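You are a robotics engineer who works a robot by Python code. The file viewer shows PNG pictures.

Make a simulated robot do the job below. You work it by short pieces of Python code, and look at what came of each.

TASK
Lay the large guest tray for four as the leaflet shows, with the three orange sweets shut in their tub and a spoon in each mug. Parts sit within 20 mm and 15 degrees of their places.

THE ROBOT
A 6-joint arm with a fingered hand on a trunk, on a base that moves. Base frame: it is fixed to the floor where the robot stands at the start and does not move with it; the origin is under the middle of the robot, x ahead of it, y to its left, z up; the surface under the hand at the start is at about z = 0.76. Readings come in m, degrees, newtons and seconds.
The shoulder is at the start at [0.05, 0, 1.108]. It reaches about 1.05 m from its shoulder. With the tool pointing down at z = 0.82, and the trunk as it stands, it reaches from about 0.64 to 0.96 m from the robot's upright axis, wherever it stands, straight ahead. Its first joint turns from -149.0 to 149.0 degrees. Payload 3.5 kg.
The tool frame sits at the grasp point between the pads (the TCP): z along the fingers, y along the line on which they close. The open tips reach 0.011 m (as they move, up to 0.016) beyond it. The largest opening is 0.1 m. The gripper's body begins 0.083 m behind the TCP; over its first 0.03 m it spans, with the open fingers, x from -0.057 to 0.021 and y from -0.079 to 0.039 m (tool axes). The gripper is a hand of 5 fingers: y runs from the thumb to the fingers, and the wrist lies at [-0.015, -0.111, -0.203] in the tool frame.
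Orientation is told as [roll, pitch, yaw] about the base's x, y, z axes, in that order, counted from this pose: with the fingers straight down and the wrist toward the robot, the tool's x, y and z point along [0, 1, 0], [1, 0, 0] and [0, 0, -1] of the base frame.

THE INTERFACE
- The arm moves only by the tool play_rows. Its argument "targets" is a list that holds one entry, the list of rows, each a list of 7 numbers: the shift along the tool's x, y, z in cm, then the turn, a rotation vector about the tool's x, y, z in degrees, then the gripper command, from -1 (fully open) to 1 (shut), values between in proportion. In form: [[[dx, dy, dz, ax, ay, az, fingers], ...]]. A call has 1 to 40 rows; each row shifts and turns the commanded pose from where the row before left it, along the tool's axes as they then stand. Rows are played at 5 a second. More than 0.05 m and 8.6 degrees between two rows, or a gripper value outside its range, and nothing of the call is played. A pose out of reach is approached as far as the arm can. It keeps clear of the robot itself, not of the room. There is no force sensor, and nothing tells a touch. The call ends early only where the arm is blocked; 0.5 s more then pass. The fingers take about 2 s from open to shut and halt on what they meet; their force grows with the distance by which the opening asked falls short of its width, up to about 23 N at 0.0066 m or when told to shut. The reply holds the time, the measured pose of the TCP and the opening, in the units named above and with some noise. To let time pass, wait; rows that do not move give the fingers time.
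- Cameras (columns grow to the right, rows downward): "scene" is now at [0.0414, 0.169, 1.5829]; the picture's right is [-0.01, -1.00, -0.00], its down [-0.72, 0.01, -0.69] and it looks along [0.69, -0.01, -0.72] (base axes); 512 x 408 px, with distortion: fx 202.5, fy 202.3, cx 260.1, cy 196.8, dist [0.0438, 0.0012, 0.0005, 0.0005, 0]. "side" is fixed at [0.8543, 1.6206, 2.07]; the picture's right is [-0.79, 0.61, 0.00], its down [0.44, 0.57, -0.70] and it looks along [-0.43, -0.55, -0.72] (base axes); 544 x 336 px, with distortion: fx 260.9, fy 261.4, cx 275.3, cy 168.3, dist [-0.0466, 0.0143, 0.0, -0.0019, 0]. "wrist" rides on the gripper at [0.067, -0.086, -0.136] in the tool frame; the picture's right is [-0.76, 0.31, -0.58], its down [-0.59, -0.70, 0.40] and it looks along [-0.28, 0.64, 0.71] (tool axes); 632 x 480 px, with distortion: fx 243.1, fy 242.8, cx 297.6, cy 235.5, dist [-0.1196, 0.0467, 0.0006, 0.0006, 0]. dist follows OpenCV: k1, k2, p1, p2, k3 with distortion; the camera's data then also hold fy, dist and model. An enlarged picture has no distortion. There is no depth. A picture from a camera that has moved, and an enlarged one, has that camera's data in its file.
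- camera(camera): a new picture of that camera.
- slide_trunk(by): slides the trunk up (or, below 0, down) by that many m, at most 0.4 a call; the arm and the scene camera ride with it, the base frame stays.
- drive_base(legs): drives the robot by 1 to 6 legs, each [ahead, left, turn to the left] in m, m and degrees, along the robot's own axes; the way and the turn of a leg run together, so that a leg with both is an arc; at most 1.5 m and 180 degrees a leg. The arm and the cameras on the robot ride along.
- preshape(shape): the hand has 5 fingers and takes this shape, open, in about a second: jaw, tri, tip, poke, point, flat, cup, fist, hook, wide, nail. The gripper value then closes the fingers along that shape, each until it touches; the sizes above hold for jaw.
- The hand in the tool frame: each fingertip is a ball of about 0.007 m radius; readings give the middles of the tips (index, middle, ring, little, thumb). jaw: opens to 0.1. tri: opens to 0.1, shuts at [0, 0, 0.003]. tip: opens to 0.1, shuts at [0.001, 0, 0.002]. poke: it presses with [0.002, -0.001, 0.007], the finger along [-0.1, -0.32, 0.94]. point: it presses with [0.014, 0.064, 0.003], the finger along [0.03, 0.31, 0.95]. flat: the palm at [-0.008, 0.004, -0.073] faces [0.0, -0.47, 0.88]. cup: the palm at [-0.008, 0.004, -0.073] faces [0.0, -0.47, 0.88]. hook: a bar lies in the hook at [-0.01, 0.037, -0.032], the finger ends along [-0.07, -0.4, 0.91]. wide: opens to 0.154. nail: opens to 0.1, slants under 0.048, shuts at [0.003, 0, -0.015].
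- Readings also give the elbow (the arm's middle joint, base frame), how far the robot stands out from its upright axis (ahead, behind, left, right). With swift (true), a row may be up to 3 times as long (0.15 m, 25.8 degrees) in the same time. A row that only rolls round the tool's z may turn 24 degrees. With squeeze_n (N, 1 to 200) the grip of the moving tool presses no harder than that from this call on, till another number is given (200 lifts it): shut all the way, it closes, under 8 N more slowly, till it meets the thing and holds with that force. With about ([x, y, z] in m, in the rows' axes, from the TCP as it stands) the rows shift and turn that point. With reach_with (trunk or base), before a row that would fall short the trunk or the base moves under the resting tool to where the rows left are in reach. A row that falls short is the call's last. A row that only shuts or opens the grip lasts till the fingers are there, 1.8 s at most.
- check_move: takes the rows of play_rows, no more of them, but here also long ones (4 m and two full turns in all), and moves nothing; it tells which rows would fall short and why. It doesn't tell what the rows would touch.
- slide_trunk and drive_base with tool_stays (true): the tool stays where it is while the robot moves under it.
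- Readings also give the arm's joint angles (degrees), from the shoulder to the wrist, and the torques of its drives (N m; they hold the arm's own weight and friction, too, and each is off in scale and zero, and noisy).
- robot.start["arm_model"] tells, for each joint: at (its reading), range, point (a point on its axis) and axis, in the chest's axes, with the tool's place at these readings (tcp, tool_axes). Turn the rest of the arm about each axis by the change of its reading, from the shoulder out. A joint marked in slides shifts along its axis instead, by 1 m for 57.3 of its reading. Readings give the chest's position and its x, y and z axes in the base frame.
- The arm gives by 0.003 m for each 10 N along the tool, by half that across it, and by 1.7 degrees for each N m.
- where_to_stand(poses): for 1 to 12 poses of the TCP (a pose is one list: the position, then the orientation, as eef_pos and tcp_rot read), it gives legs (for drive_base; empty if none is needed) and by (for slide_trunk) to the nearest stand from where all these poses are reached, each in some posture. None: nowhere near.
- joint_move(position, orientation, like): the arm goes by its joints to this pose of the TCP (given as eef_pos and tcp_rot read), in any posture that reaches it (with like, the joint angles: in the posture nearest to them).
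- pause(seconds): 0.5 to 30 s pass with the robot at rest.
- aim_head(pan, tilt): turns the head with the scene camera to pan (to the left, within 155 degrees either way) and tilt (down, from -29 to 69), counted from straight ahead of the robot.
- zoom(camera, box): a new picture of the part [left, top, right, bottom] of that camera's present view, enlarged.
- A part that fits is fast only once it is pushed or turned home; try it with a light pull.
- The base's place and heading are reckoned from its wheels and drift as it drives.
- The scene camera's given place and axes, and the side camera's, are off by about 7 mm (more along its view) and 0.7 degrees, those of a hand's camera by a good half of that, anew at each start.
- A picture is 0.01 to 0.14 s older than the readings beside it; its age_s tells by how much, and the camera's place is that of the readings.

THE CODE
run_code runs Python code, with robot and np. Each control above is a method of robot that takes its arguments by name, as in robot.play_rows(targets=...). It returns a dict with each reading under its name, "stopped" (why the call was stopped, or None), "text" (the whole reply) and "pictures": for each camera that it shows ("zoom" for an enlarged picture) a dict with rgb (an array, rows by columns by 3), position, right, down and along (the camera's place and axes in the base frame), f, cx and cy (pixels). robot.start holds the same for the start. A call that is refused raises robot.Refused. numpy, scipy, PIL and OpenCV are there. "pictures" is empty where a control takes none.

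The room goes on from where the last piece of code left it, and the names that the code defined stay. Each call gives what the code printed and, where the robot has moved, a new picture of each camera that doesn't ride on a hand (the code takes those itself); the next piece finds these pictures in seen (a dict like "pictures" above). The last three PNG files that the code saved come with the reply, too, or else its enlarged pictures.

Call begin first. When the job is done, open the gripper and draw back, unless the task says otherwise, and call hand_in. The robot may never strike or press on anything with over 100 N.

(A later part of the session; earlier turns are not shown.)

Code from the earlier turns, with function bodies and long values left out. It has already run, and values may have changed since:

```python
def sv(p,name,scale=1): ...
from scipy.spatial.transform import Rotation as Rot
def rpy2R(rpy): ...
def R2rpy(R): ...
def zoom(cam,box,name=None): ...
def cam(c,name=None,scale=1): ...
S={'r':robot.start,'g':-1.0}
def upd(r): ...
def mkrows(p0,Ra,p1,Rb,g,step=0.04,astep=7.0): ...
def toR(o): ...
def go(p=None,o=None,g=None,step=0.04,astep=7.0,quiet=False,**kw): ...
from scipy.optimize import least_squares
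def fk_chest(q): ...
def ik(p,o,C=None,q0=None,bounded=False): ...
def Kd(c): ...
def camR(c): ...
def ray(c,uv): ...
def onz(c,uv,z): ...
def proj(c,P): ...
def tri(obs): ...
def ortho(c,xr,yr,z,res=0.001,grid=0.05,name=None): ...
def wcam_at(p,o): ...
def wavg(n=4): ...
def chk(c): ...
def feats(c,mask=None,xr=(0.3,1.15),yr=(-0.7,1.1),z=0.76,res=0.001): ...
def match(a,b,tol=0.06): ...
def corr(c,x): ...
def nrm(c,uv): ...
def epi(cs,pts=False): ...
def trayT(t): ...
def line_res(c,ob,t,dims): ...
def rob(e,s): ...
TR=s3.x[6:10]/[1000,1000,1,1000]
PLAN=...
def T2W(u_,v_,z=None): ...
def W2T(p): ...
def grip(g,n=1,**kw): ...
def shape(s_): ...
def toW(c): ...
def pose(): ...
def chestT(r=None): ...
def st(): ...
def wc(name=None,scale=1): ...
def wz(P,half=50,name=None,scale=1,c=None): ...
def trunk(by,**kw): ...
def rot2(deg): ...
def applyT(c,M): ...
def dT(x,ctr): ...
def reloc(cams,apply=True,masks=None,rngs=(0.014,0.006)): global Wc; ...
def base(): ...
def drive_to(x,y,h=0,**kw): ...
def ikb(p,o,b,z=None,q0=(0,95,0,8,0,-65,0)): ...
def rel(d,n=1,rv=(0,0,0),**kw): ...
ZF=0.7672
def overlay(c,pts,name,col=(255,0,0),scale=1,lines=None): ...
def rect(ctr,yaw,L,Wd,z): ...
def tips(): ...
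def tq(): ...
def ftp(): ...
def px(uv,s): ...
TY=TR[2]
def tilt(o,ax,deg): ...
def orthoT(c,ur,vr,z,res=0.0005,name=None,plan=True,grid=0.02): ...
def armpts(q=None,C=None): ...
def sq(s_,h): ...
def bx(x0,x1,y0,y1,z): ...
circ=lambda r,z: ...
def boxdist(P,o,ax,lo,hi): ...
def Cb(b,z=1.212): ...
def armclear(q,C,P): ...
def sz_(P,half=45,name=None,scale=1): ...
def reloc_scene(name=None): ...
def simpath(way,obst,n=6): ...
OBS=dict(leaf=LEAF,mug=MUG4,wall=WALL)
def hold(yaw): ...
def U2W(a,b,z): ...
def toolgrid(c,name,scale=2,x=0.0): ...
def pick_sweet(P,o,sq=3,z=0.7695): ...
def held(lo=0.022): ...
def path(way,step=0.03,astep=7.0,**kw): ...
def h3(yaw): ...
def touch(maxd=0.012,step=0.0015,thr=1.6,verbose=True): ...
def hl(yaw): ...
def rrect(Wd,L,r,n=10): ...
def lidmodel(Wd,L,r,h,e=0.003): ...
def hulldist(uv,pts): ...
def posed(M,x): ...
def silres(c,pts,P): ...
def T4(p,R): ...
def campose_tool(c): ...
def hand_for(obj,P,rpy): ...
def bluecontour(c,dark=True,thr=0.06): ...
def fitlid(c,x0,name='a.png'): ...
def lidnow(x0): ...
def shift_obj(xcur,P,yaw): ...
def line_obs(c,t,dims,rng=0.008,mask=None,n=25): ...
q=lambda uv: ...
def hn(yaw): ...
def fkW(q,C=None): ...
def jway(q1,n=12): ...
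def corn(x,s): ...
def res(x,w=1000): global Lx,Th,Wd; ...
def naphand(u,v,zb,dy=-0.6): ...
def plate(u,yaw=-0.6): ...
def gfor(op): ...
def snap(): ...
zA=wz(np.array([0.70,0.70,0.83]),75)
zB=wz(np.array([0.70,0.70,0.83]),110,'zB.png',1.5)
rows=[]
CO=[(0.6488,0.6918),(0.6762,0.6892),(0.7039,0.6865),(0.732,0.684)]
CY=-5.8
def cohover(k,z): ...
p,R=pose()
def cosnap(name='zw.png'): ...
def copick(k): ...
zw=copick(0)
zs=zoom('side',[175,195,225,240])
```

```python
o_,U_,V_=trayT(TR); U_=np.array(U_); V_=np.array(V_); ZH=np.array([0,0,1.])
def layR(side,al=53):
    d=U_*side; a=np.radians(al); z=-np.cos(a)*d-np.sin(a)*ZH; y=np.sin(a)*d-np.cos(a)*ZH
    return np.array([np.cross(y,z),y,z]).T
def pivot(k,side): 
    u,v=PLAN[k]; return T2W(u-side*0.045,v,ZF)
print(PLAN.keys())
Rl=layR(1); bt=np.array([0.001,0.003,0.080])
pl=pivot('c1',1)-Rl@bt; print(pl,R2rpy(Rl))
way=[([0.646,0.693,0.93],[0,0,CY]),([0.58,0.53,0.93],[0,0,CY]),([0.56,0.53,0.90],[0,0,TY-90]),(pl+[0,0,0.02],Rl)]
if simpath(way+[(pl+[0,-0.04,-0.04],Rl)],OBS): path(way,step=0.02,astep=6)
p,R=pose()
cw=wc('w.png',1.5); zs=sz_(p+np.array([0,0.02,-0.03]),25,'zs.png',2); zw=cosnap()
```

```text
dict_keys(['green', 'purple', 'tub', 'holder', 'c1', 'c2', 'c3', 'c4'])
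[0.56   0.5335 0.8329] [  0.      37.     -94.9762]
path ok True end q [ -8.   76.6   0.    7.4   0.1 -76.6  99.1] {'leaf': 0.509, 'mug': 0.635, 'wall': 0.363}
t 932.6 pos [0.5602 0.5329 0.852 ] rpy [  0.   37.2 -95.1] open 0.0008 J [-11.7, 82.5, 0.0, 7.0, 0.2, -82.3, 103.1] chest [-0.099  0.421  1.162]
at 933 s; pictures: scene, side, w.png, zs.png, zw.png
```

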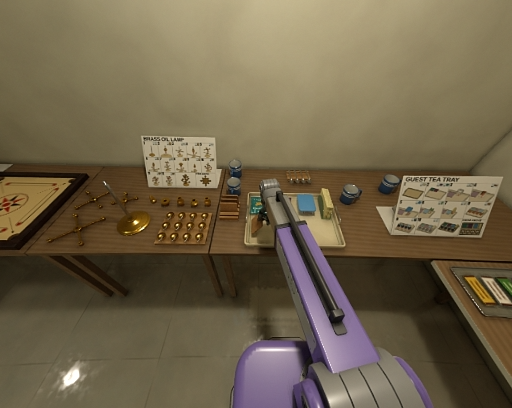

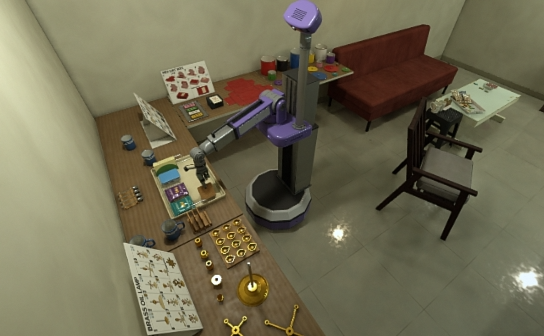

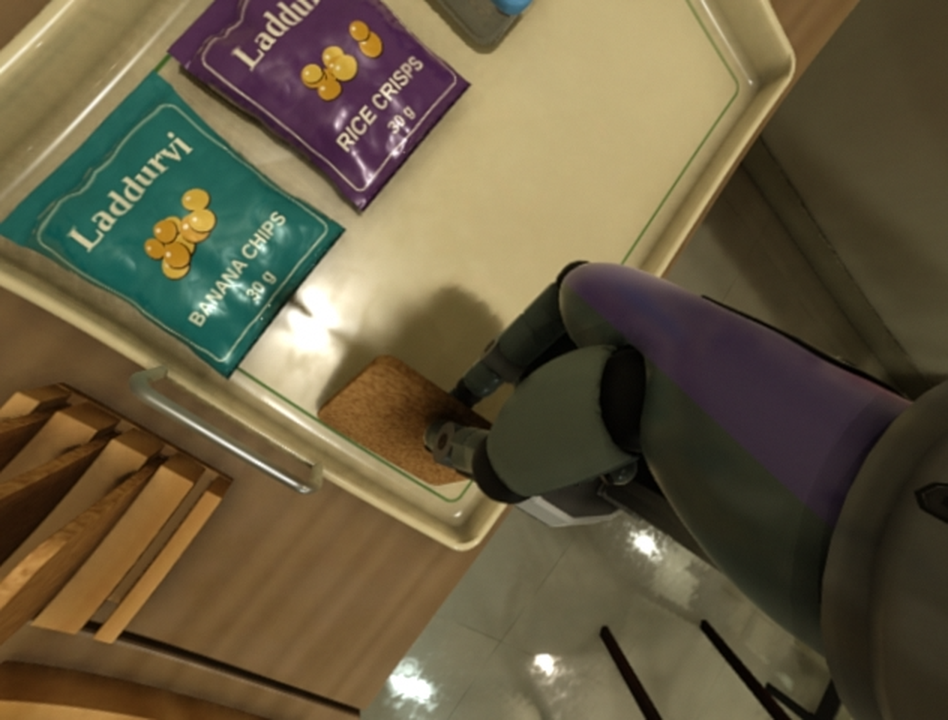

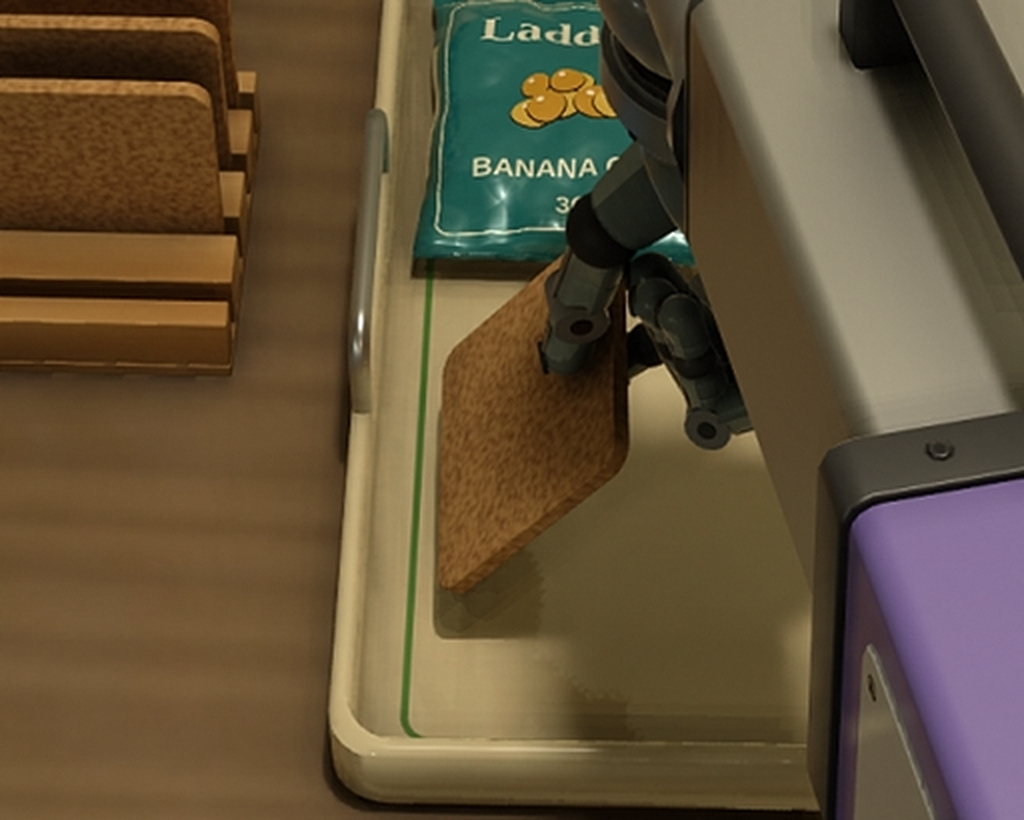

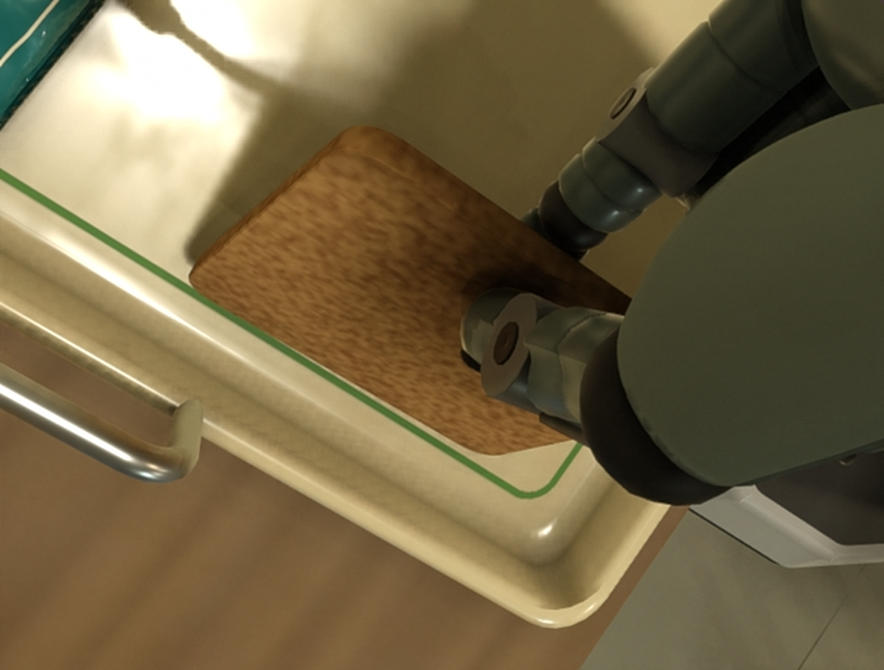

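```python
CE={'bot':((-1,1),(1,1)),'top':((-1,-1),(1,-1)),'xp':((1,-1),(1,1)),'xm':((-1,-1),(-1,1))}
def coP(x,sx,sy,sz): return np.array(x[:3])+Rot.from_rotvec(x[3:6]).apply([sx*0.045,sy*0.003,sz*0.045])
def cofit(ob,p,R,x0=(0,0,0.035,0,0,0)):
    def res(x):
        r=[]
        for c,sc,e,sy,uvs in ob:
            (a1,b1),(a2,b2)=CE[e]; A=p+R@coP(x,a1,sy,b1); B=p+R@coP(x,a2,sy,b2); a=proj(c,A); b=proj(c,B); d=(b-a)/np.linalg.norm(b-a)
            for uv in uvs:
                w=np.array(px(uv,sc))-a; r.append((d[0]*w[1]-d[1]*w[0])*np.linalg.norm((A+B)/2-c['position'])/c['f']*1000*(1 if c['f']<1300 and np.linalg.norm(A-c['position'])<0.5 else 0.5))
        f=np.array(S['r']['fingertips']); m=(f[0]+f[4])/2
        r.append(Rot.from_rotvec(x[3:6]).inv().apply(m-x[:3])[1]*1000)
        return np.array(r)
    s=least_squares(res,np.array(x0,float),x_scale=0.01); print('centre',(s.x[:3]*1000).round(1),'rot',np.degrees(s.x[3:]).round(1),'res',s.fun.round(1)); return s.x
def colines(x,p,R): return [np.array([p+R@coP(x,a,sy,b) for a,b in((1,1),(1,-1),(-1,-1),(-1,1))]) for sy in(-1,1)]
ob=[(zs,2,'bot',-1,[(444,400),(440,570)]),(zs,2,'xp',-1,[(470,335),(540,275)]),(zs,2,'xm',1,[(480,580),(610,480)]),(zs,2,'top',1,[(628,400),(628,440)]),
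    (zw,1.4,'bot',-1,[(215,303),(440,440)]),(zw,1.4,'xm',-1,[(510,453),(570,441)]),(zw,1.4,'xp',1,[(225,232),(320,147)]),(zw,1.4,'top',1,[(420,150),(610,285)])]
xc=cofit(ob,p,R)
overlay(zs,[],'zs.png',scale=2,lines=colines(xc,p,R)); overlay(zw,[],'zw.png',scale=1.4,lines=colines(xc,p,R))
for sx in(-1,1): print(np.round(W2T(p+R@coP(xc,sx,1,1)),4))
```

```text
centre [-1.2  2.4 28.8] rot [-1.9  0.3 -1.5] res [ 0.5  0.7 -0.4 -0.4  0.1 -0.1  0.2  0.2  0.  -1.   0.3  0.5 -0.5  0.2  0.  -0.2 -0.6]
[-0.205  -0.1204  0.0214]
[-0.2063 -0.0304  0.0233]
at 933 s; pictures: zs.png, zw.png
```

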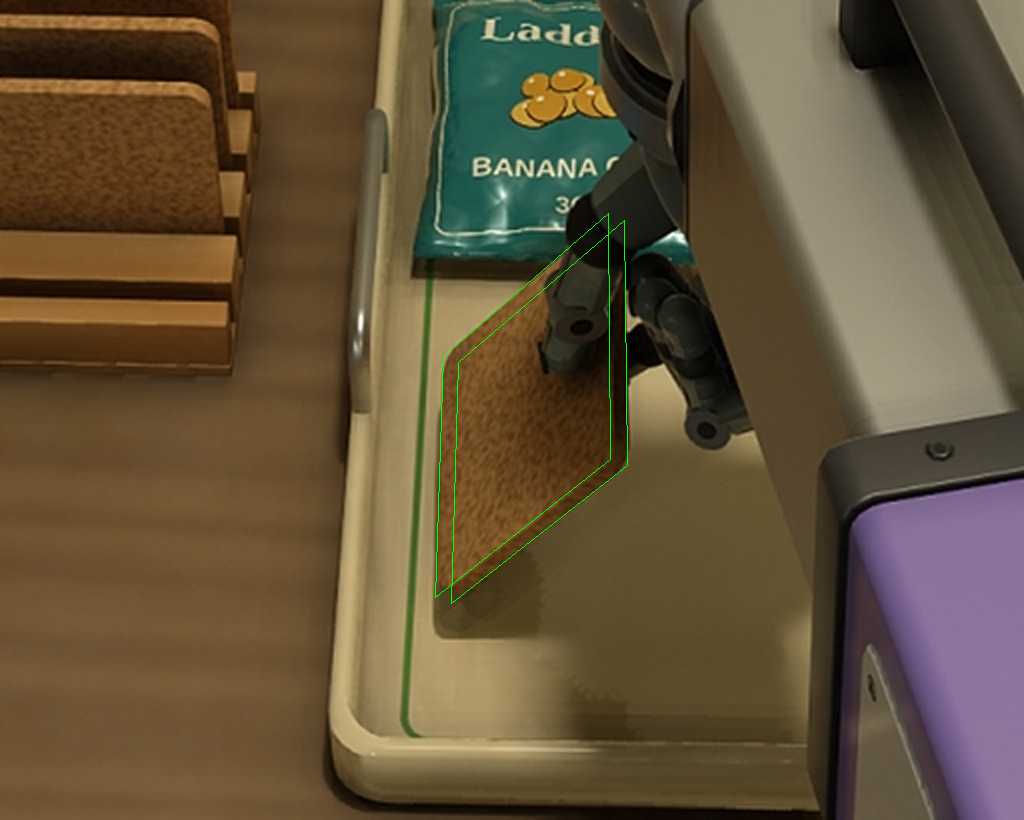

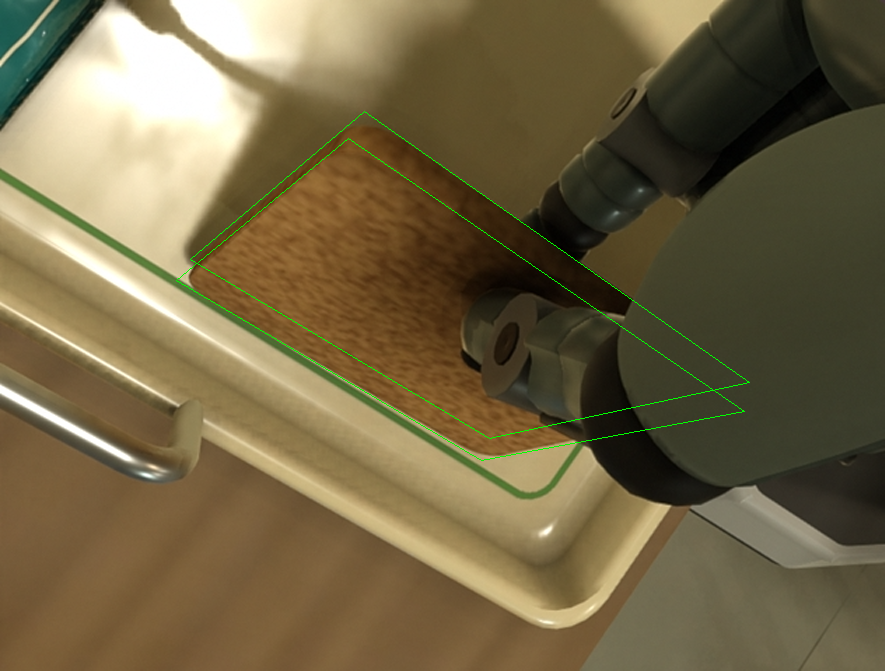

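```python
def setedge(k,side,xc,Rl):
    bt=coP(xc,0,1,1); pl=pivot(k,side)-Rl@bt
    go(pl+[0,0,0.008],Rl,step=0.01,quiet=True); go(pl+[0,0,0.0003],Rl,step=0.003); print(S['r']['joint torques'])
def ballsh(k,side):
    b=tips()[0]-pivot(k,side); return b@(U_*side),b[2]
def arcdown(k,side,Rl,send=0.084,hend=0.0085,n=10,t0=0,t1=1):
    f=np.array(S['r']['fingertips'][0]); f[0]=0; s0,h0=ballsh(k,side); r0=np.hypot(s0,h0); a0=np.arctan2(h0,s0); r1=np.hypot(send,hend); a1=np.arctan2(hend,send)
    voff=(pose()[0]-pivot(k,side))@V_
    way=[]
    for t in np.linspace(0,t1,n+1)[1:]:
        r=r0+(r1-r0)*t; a=a0+(a1-a0)*t
        way.append((pivot(k,side)+U_*side*r*np.cos(a)+ZH*r*np.sin(a)+V_*voff-Rl@f,Rl))
    path(way,step=0.01); print('ball',np.round(ballsh(k,side),4),S['r']['joint torques'])
def hs(k,name=None): 
    u,v=PLAN[k]; z=sz_(T2W(u,v,0.79),20); 
    if name: sv(z,name,1.5)
    return z['rgb']
setedge('c1',1,xc,Rl); i0=hs('c1')
grip(gfor(0.034),1); grip(gfor(0.034),1); print(S['r']['opening'],np.round(ballsh('c1',1),4)); i1=hs('c1')
arcdown('c1',1,Rl,t1=0.55,n=6); i2=hs('c1')
sv(np.hstack([i0,i1,i2]),'zs.png'); cosnap();
```

```text
t 934.4 pos [0.5616 0.5403 0.8306] rpy [  0.   37.  -95.3] open 0.0009 J [-12.6, 80.4, 0.0, 7.3, 0.1, -80.4, 103.9] chest [-0.1    0.421  1.162]
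[-0.27, 11.84, 0.33, -6.05, 0.14, 0.02, -0.19]
0.0327 [0.0562 0.0456]
t 938.2 pos [0.5613 0.5223 0.8135] rpy [ -0.1  37.1 -94.7] open 0.0327 J [-10.9, 78.7, 0.0, 7.4, 0.1, -78.8, 101.8] chest [-0.099  0.421  1.162]
ball [0.0742 0.0285] [0.35, 11.63, 0.44, -7.34, -0.02, 0.16, -0.14]
at 938 s; pictures: scene, side, zs.png, zw.png
```

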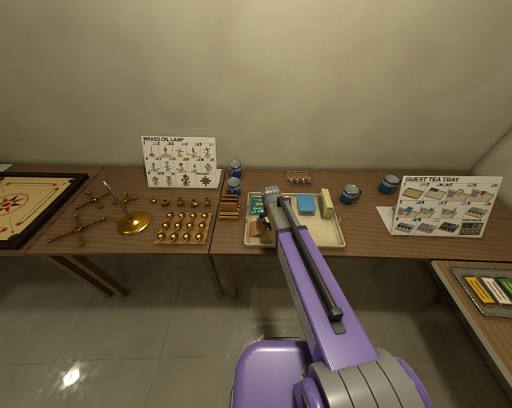

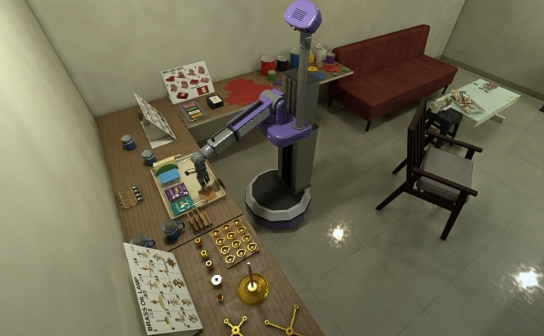

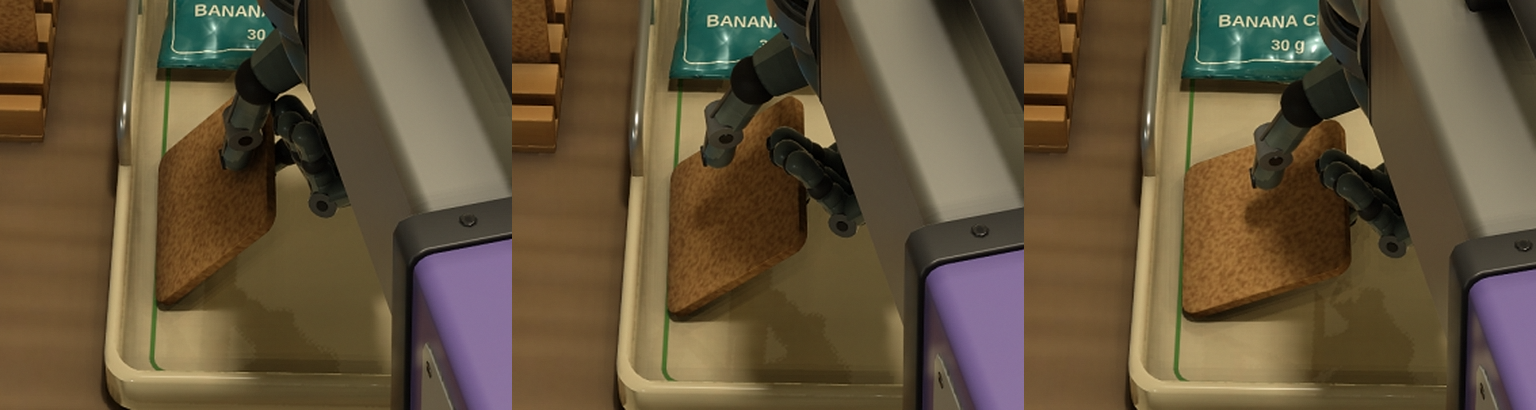

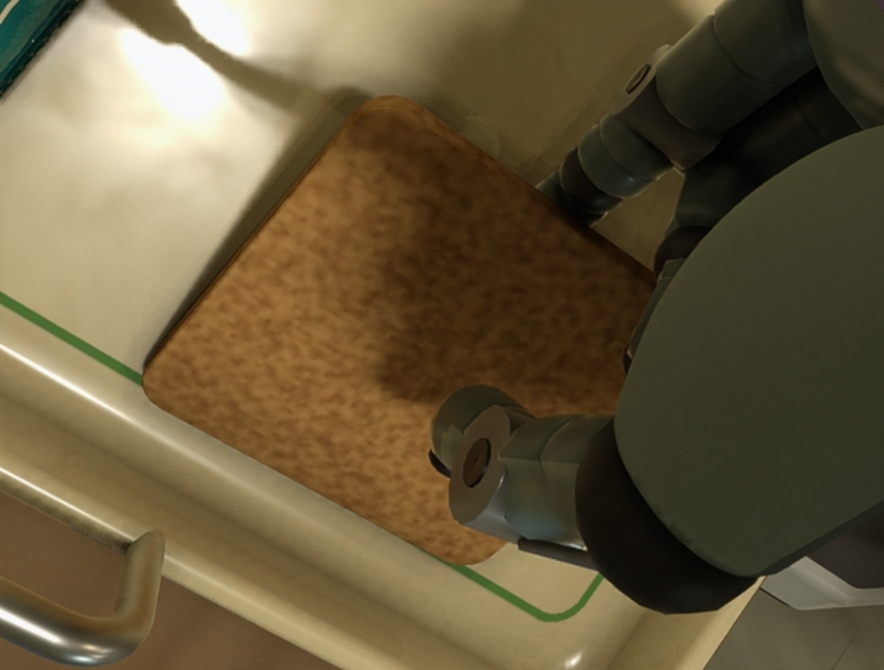

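```python
arcdown('c1',1,Rl,hend=0.0095,n=6); i0=hs('c1')
rel(U_*0.010,3); i1=hs('c1')
rel(U_*0.012,3); i2=hs('c1'); print(np.round(ballsh('c1',1),4),S['r']['joint torques'])
sv(np.hstack([i0,i1,i2]),'zs.png'); cosnap();
```

```text
t 939.9 pos [0.5581 0.5129 0.7943] rpy [ -0.2  37.  -95.4] open 0.0327 J [-10.1, 76.9, 0.0, 7.5, 0.0, -77.0, 101.4] chest [-0.099  0.421  1.162]
ball [0.0839 0.0093] [0.12, 11.78, 0.46, -8.08, -0.03, 0.22, -0.08]
[0.1052 0.0091] [0.48, 11.91, 0.45, -7.53, 0.03, 0.1, -0.15]
at 942 s; pictures: scene, side, zs.png, zw.png
```

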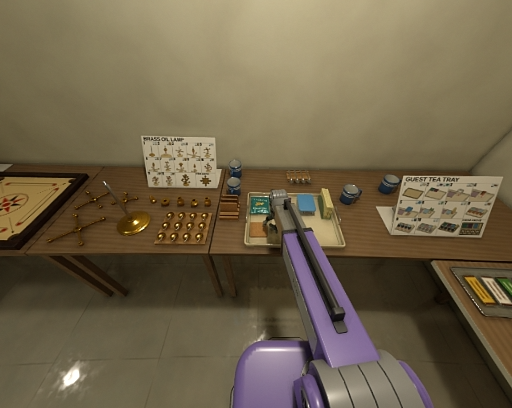

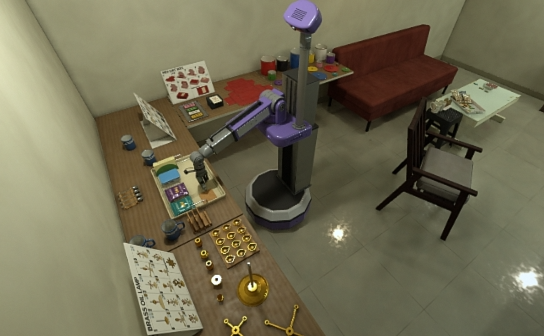

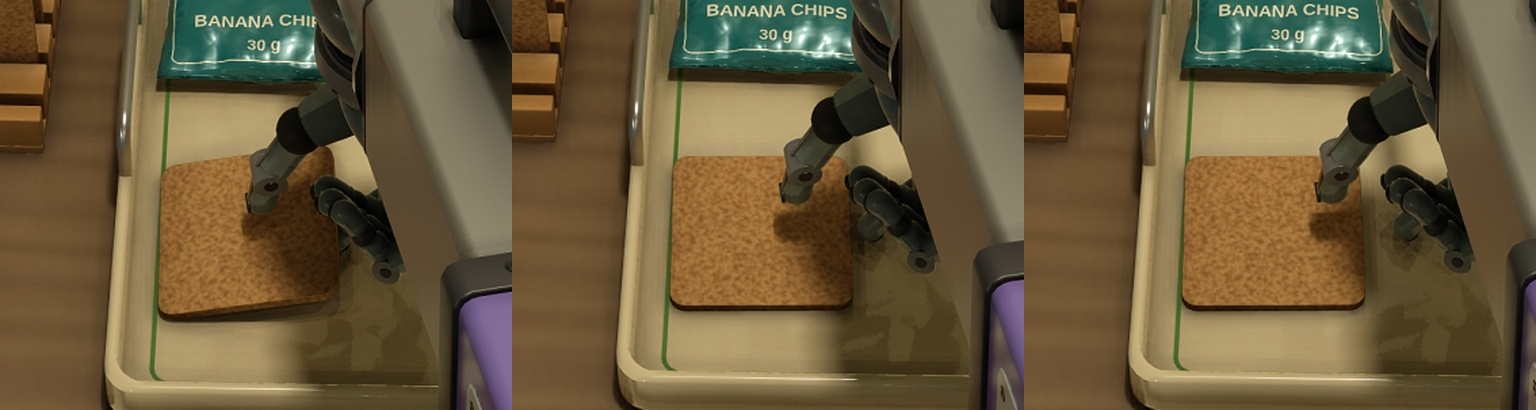

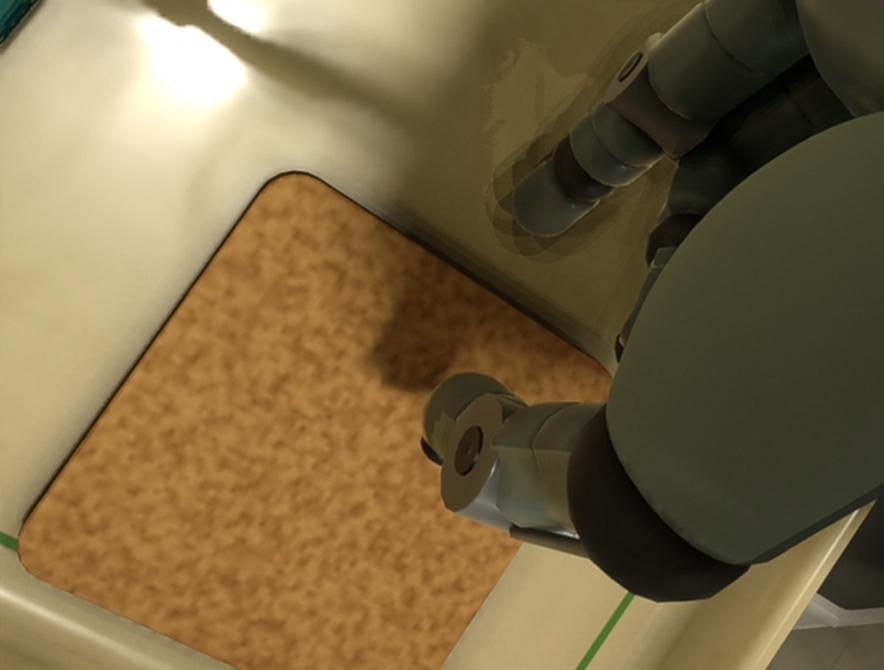

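```python
rel([0,0,0.08],3)
def tohover(k):
    grip(gfor(0.017),1)
    p,R=cohover(k,0.91); path([([0.58,0.55,0.92],[0,0,-45]),(p,R)],step=0.04,astep=8)
    go(*cohover(k,0.868),step=0.012); print('open',S['r']['opening'])
    p,R=pose(); zw=wz(p+np.array([0,0,-0.015]),70)
    overlay(zw,list(tips()),'zw.png',scale=1.3,lines=[rect(np.array(CO[j]),CY,0.006,0.09,0.854) for j in range(k,4)])
go(T2W(-0.06,-0.074,0.90),[0,0,-60])
cw=wc(); orthoT(cw,(-0.24,0.0),(-0.17,0.03),0.773,0.0004,'o.png')
tohover(1)
```

```text
t 945.0 pos [0.552  0.4283 0.9008] rpy [  0.3  -0.2 -59.9] open 0.0327 J [-14.3, 83.9, 0.0, 3.7, -36.3, -73.1, 77.9] chest [-0.1    0.421  1.162]
t 949.5 pos [0.6751 0.6885 0.9089] rpy [-0.2  0.3 -5.6] open 0.0223 J [-27.4, 85.9, 0.0, 10.9, -21.1, -54.7, 36.6] chest [-0.099  0.422  1.162]
t 950.6 pos [0.6735 0.6889 0.8673] rpy [ 0.4 -0.2 -5.7] open 0.0223 J [-27.4, 82.2, 0.0, 11.0, -22.0, -50.7, 38.6] chest [-0.099  0.422  1.162]
open 0.0223
at 951 s; pictures: scene, side, o.png, zw.png
```

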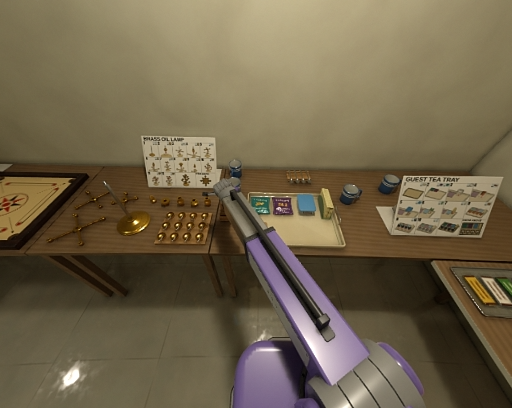

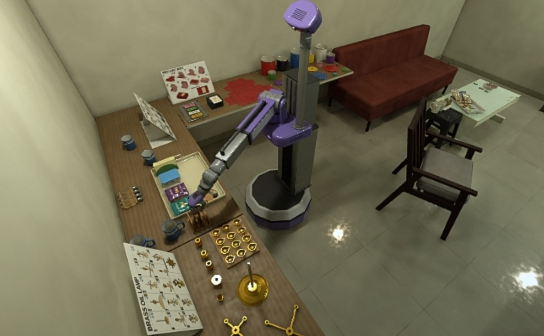

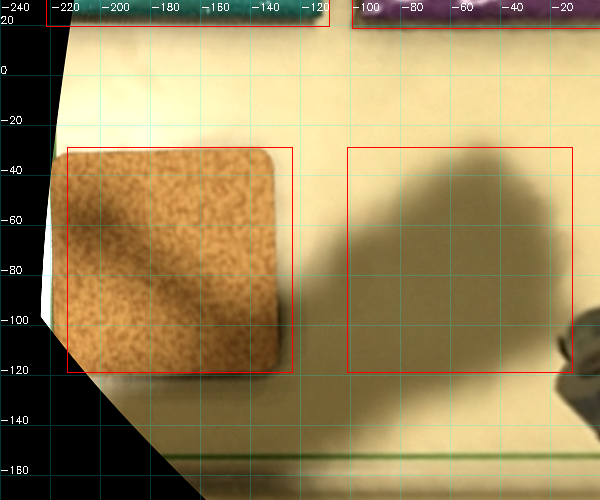

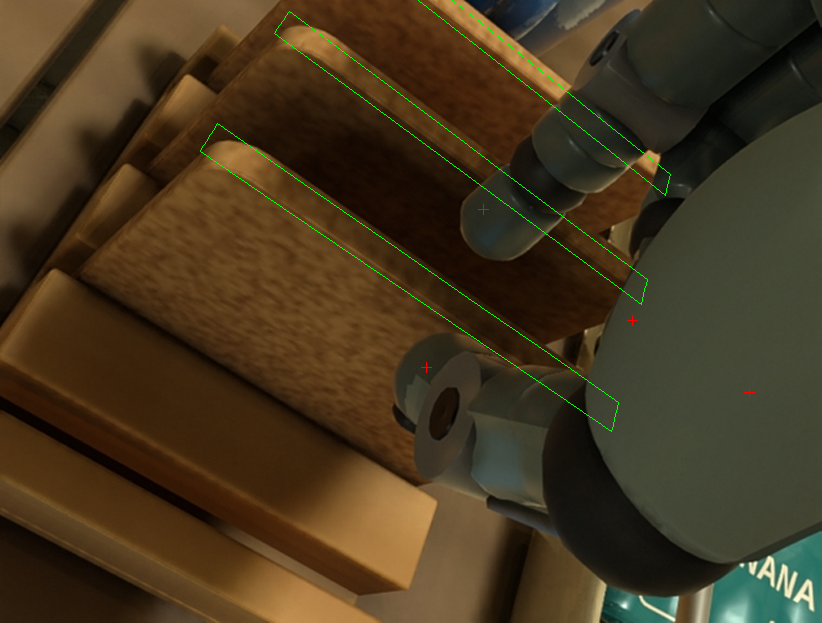

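```python
grip(gfor(0.017),1); print(S['r']['opening'],S['r']['fingertips'][0],S['r']['fingertips'][4])
f=np.array(S['r']['fingertips']); assert f[0,1]<0.0175
zw=copick(1)
def carry(k,side=1):
    Rl=layR(side); pl=pivot(k,side)-Rl@np.array([0,0.006,0.075]); p,R=pose(); u,v=PLAN[k]
    way=[([p[0],p[1],0.93],[0,0,CY]),([0.58,0.53,0.93],[0,0,CY]),(T2W(u,v,0.91),[0,0,TY-90*side]),(pl+[0,0,0.02],Rl)]
    if simpath(way+[(pl+[0,-0.04*side,-0.04],Rl)],OBS): path(way,step=0.02,astep=6)
    p,R=pose(); zs=sz_(p+np.array([0,0.02*side,-0.03]),25); zw=cosnap()
    overlay(zs,[],'zs.png',scale=2,lines=colines(xc,p,R)); overlay(zw,[],'zw.png',scale=1.4,lines=colines(xc,p,R))
    return zs,zw,Rl
zs,zw,Rl=carry('c2')
```

```text
0.0223 [0.0008, 0.0154, 0.0028] [0.0001, -0.0154, 0.0029]
t 952.1 pos [0.6756 0.6897 0.8445] rpy [-0.2 -0.2 -6.2] open 0.0223 J [-27.6, 80.3, 0.0, 11.3, -23.5, -49.5, 40.4] chest [-0.099  0.422  1.162]
[-0.52, 13.66, 0.66, -5.99, -0.38, 1.02, -0.13]
open 0.0173 [0.0012, 0.0131, 0.0031] [-0.0004, -0.01, 0.0023]
t 959.0 pos [0.6751 0.6907 0.8795] rpy [-0.2 -0.2 -6.2] open 0.0195 J [-27.6, 83.3, 0.0, 11.0, -22.6, -52.3, 38.9] chest [-0.099  0.422  1.162]
path ok True end q [  2.3  76.4   0.    7.1   0.1 -76.4  88.8] {'leaf': 0.402, 'mug': 0.539, 'wall': 0.334}
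t 968.3 pos [0.5524 0.426  0.8516] rpy [ -0.3  36.9 -95.2] open 0.0001 J [-1.6, 82.3, 0.0, 6.4, 0.0, -82.5, 92.7] chest [-0.099  0.421  1.162]
at 969 s; pictures: scene, side, zw0.png, zs.png, zw.png
```

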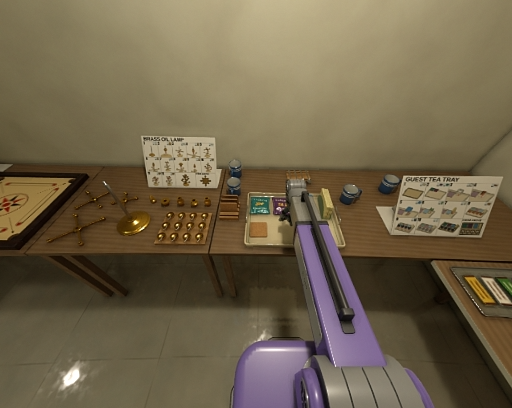

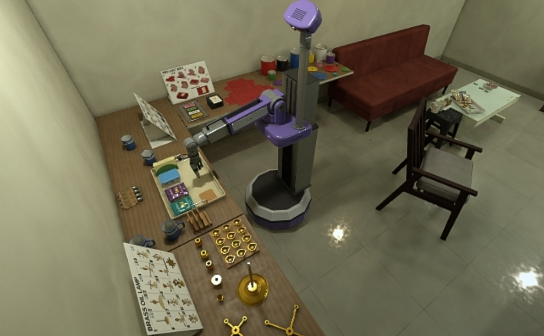

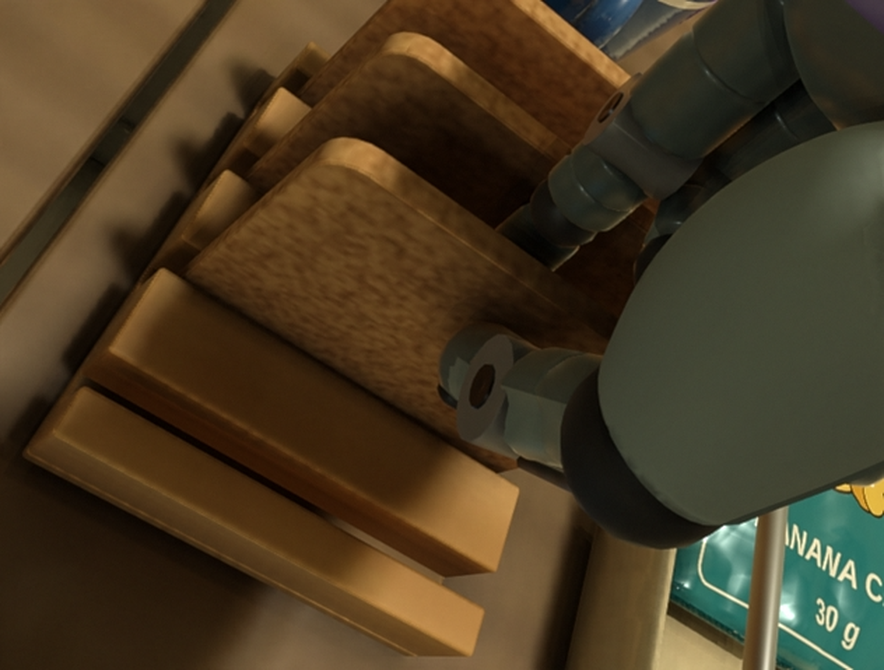

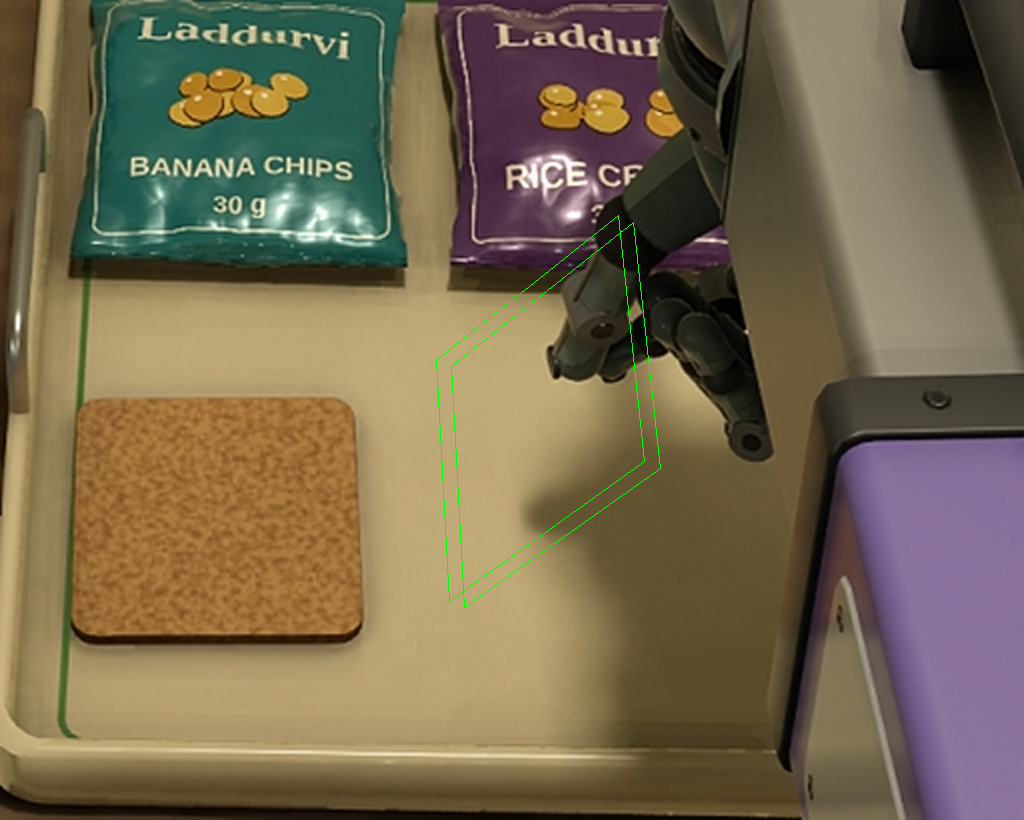

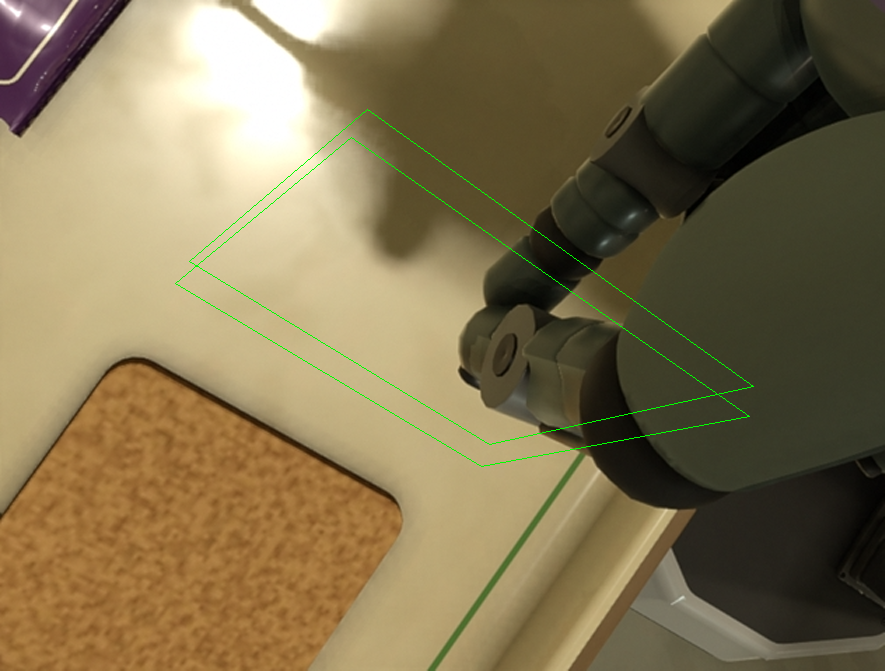

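```python
z2=sz_(np.array([0.68,0.69,0.80]),25,'z2.png',1.6)
zs=zoom('side',[175,195,225,240]); sv(zs,'z3.png',1.6)
print(S['r']['fingertips'])
```

```text
[[0.0034, 0.0025, 0.0002], [-0.0093, -0.0141, -0.0409], [-0.0242, -0.0183, -0.0462], [-0.0321, -0.0169, -0.0539], [-0.0001, -0.0087, 0.0043]]
at 972 s; pictures: z2.png, z3.png
```

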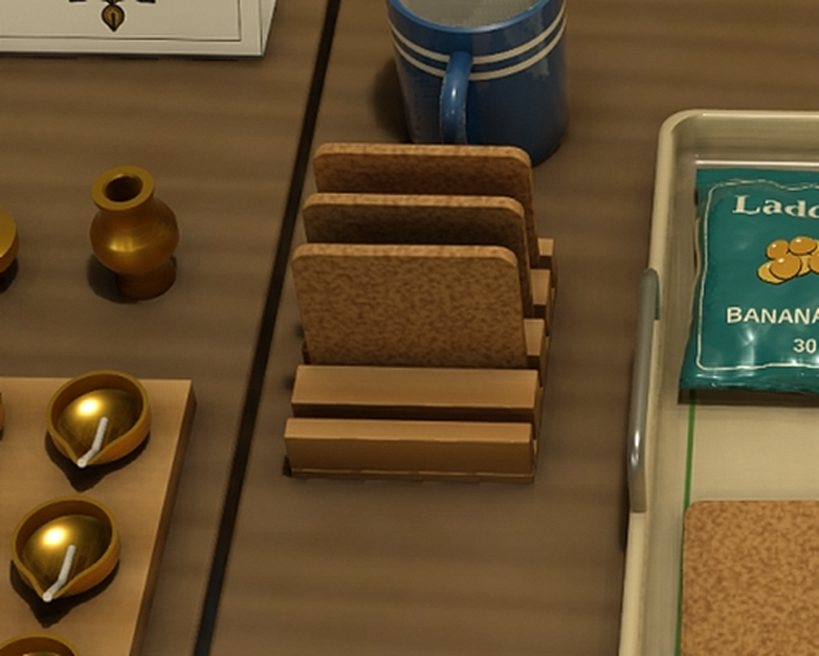

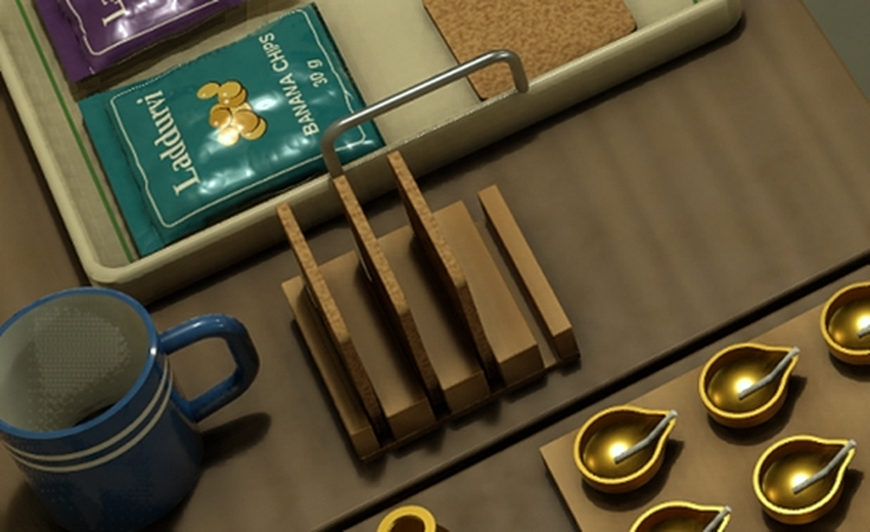

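```python
go(T2W(-0.06,-0.074,0.92),[0,0,-45])
shape('tip')
r=grip(gfor(0.017),1,squeeze_n=12)
for i in range(2): print(S['r']['time'],S['r']['opening'],S['r']['fingertips']); grip(gfor(0.017),1)
grip(1,1,squeeze_n=8); print(S['r']['time'],S['r']['opening'],S['r']['fingertips'])
shape('tip'); r=grip(gfor(0.017),1,squeeze_n=12); grip(gfor(0.017),1); print(S['r']['time'],S['r']['opening'],S['r']['fingertips'])
```

```text
t 975.9 pos [0.5528 0.4282 0.9206] rpy [  0.3   0.1 -45. ] open 0.0001 J [-12.4, 85.9, 0.0, 2.2, -31.8, -65.3, 61.8] chest [-0.1    0.421  1.162]
979.2 0.0167 [[0.0009, 0.0146, 0.0025], [-0.0072, -0.0117, -0.0324], [-0.023, -0.0167, -0.0414], [-0.0324, -0.0155, -0.0493], [-0.001, -0.0171, 0.0035]]
979.5 0.0168 [[0.0007, 0.0144, 0.0028], [-0.0072, -0.0117, -0.0324], [-0.0223, -0.016, -0.0409], [-0.0324, -0.0155, -0.0493], [-0.001, -0.0171, 0.0035]]
982.6 0.0 [[0.0017, 0.0091, 0.0023], [-0.009, -0.0111, -0.0309], [-0.0223, -0.016, -0.0409], [-0.0324, -0.0155, -0.0493], [0.001, -0.0081, 0.0047]]
985.6 0.0189 [[0.0002, 0.0159, 0.0029], [-0.0097, -0.0117, -0.0334], [-0.0229, -0.016, -0.0401], [-0.0334, -0.0162, -0.0472], [-0.0005, -0.0174, 0.0028]]
at 986 s; pictures: scene, side
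```

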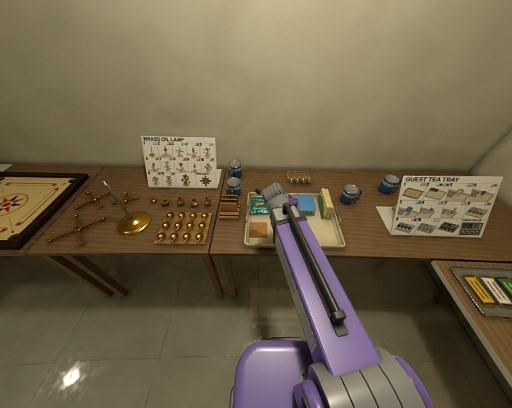

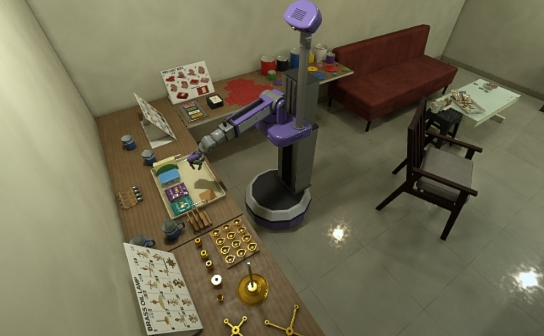

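```python
def tohover(k):
    p,R=cohover(k,0.91); path([([0.58,0.55,0.92],[0,0,-45]),(p,R)],step=0.04,astep=8)
    go(*cohover(k,0.868),step=0.012); print('open',S['r']['opening'],S['r']['fingertips'][0],S['r']['fingertips'][4])
def copick(k):
    go(*cohover(k,0.845),step=0.006); print(S['r']['joint torques'])
    grip(1,1,squeeze_n=10)
    for i in range(4):
        grip(1,1); f=np.array(S['r']['fingertips']); print('open',S['r']['time'],S['r']['opening'],f[0],f[4])
        if S['r']['opening']<0.005 and f[0,1]-f[4,1]<0.0205: break
    else:
        cosnap(); return False
    rel([0,0,0.035],7); st(); cosnap('zw0.png'); return True
tohover(1); ok=copick(1); print(ok)
```

```text
t 988.3 pos [0.6723 0.6892 0.9097] rpy [ 0.1 -0.1 -5.8] open 0.0189 J [-27.5, 85.8, 0.0, 10.7, -21.2, -54.2, 36.9] chest [-0.099  0.422  1.162]
t 989.6 pos [0.6749 0.6891 0.8671] rpy [ 0.   0.  -5.8] open 0.0189 J [-27.4, 82.3, 0.0, 11.1, -22.1, -51.0, 38.4] chest [-0.099  0.422  1.162]
open 0.0189 [0.0002, 0.0159, 0.0029] [-0.0005, -0.0174, 0.0028]
t 990.8 pos [0.6731 0.6873 0.8453] rpy [ 0.   0.  -5.8] open 0.0189 J [-27.4, 80.4, 0.0, 11.2, -22.7, -49.3, 39.3] chest [-0.099  0.422  1.162]
[0.16, 13.57, 0.45, -6.06, -0.42, 1.04, -0.05]
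open 993.0 0.0102 [0.0009 0.0121 0.0025] [ 0.001  -0.0042  0.0027]
open 993.3 0.0102 [0.0009 0.0121 0.0025] [ 0.001  -0.0042  0.0027]
open 993.6 0.0102 [0.0009 0.0121 0.0025] [ 0.001  -0.0042  0.0027]
open 993.9 0.0102 [0.0009 0.0121 0.0025] [ 0.001  -0.0042  0.0027]
False
at 994 s; pictures: scene, side, zw.png
```

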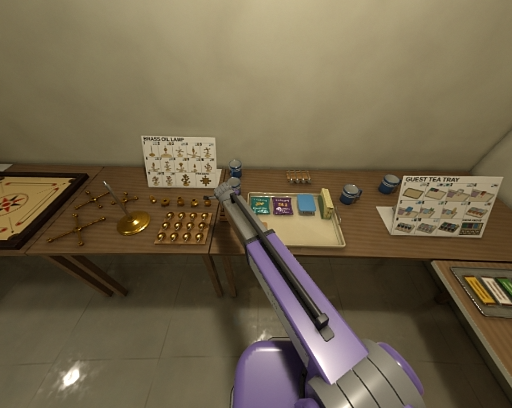

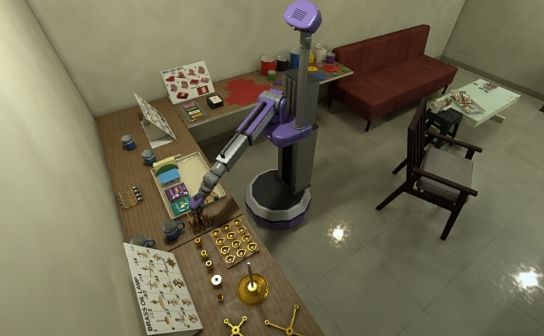

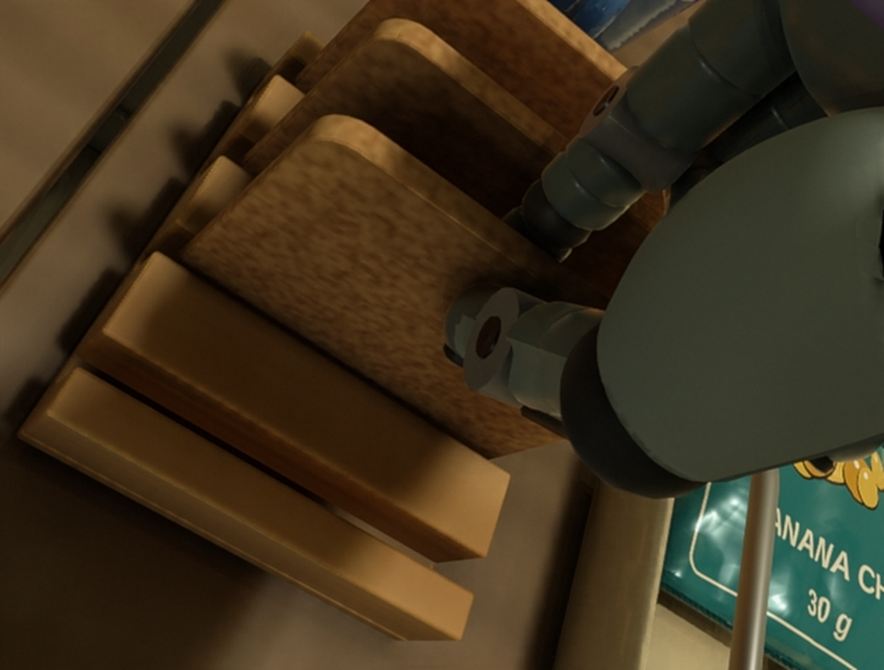

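```python
rel([0,0,0.035],7); st(); print(S['r']['fingertips']); zw=cosnap('zw.png')
zs=zoom('side',[175,195,225,240]); sv(zs,'z3.png',1.6)
```

```text
t 995.7 pos [0.6737 0.689  0.8806] rpy [ 0.   0.  -5.8] open 0.0102 J [-27.4, 83.4, 0.0, 10.9, -21.8, -52.1, 37.8] chest [-0.099  0.422  1.162]
[[0.0009, 0.0121, 0.0025], [-0.0081, -0.0139, -0.0471], [-0.0231, -0.0191, -0.0548], [-0.0319, -0.017, -0.0626], [0.001, -0.0042, 0.0027]]
at 996 s; pictures: scene, side, zw.png, z3.png
```

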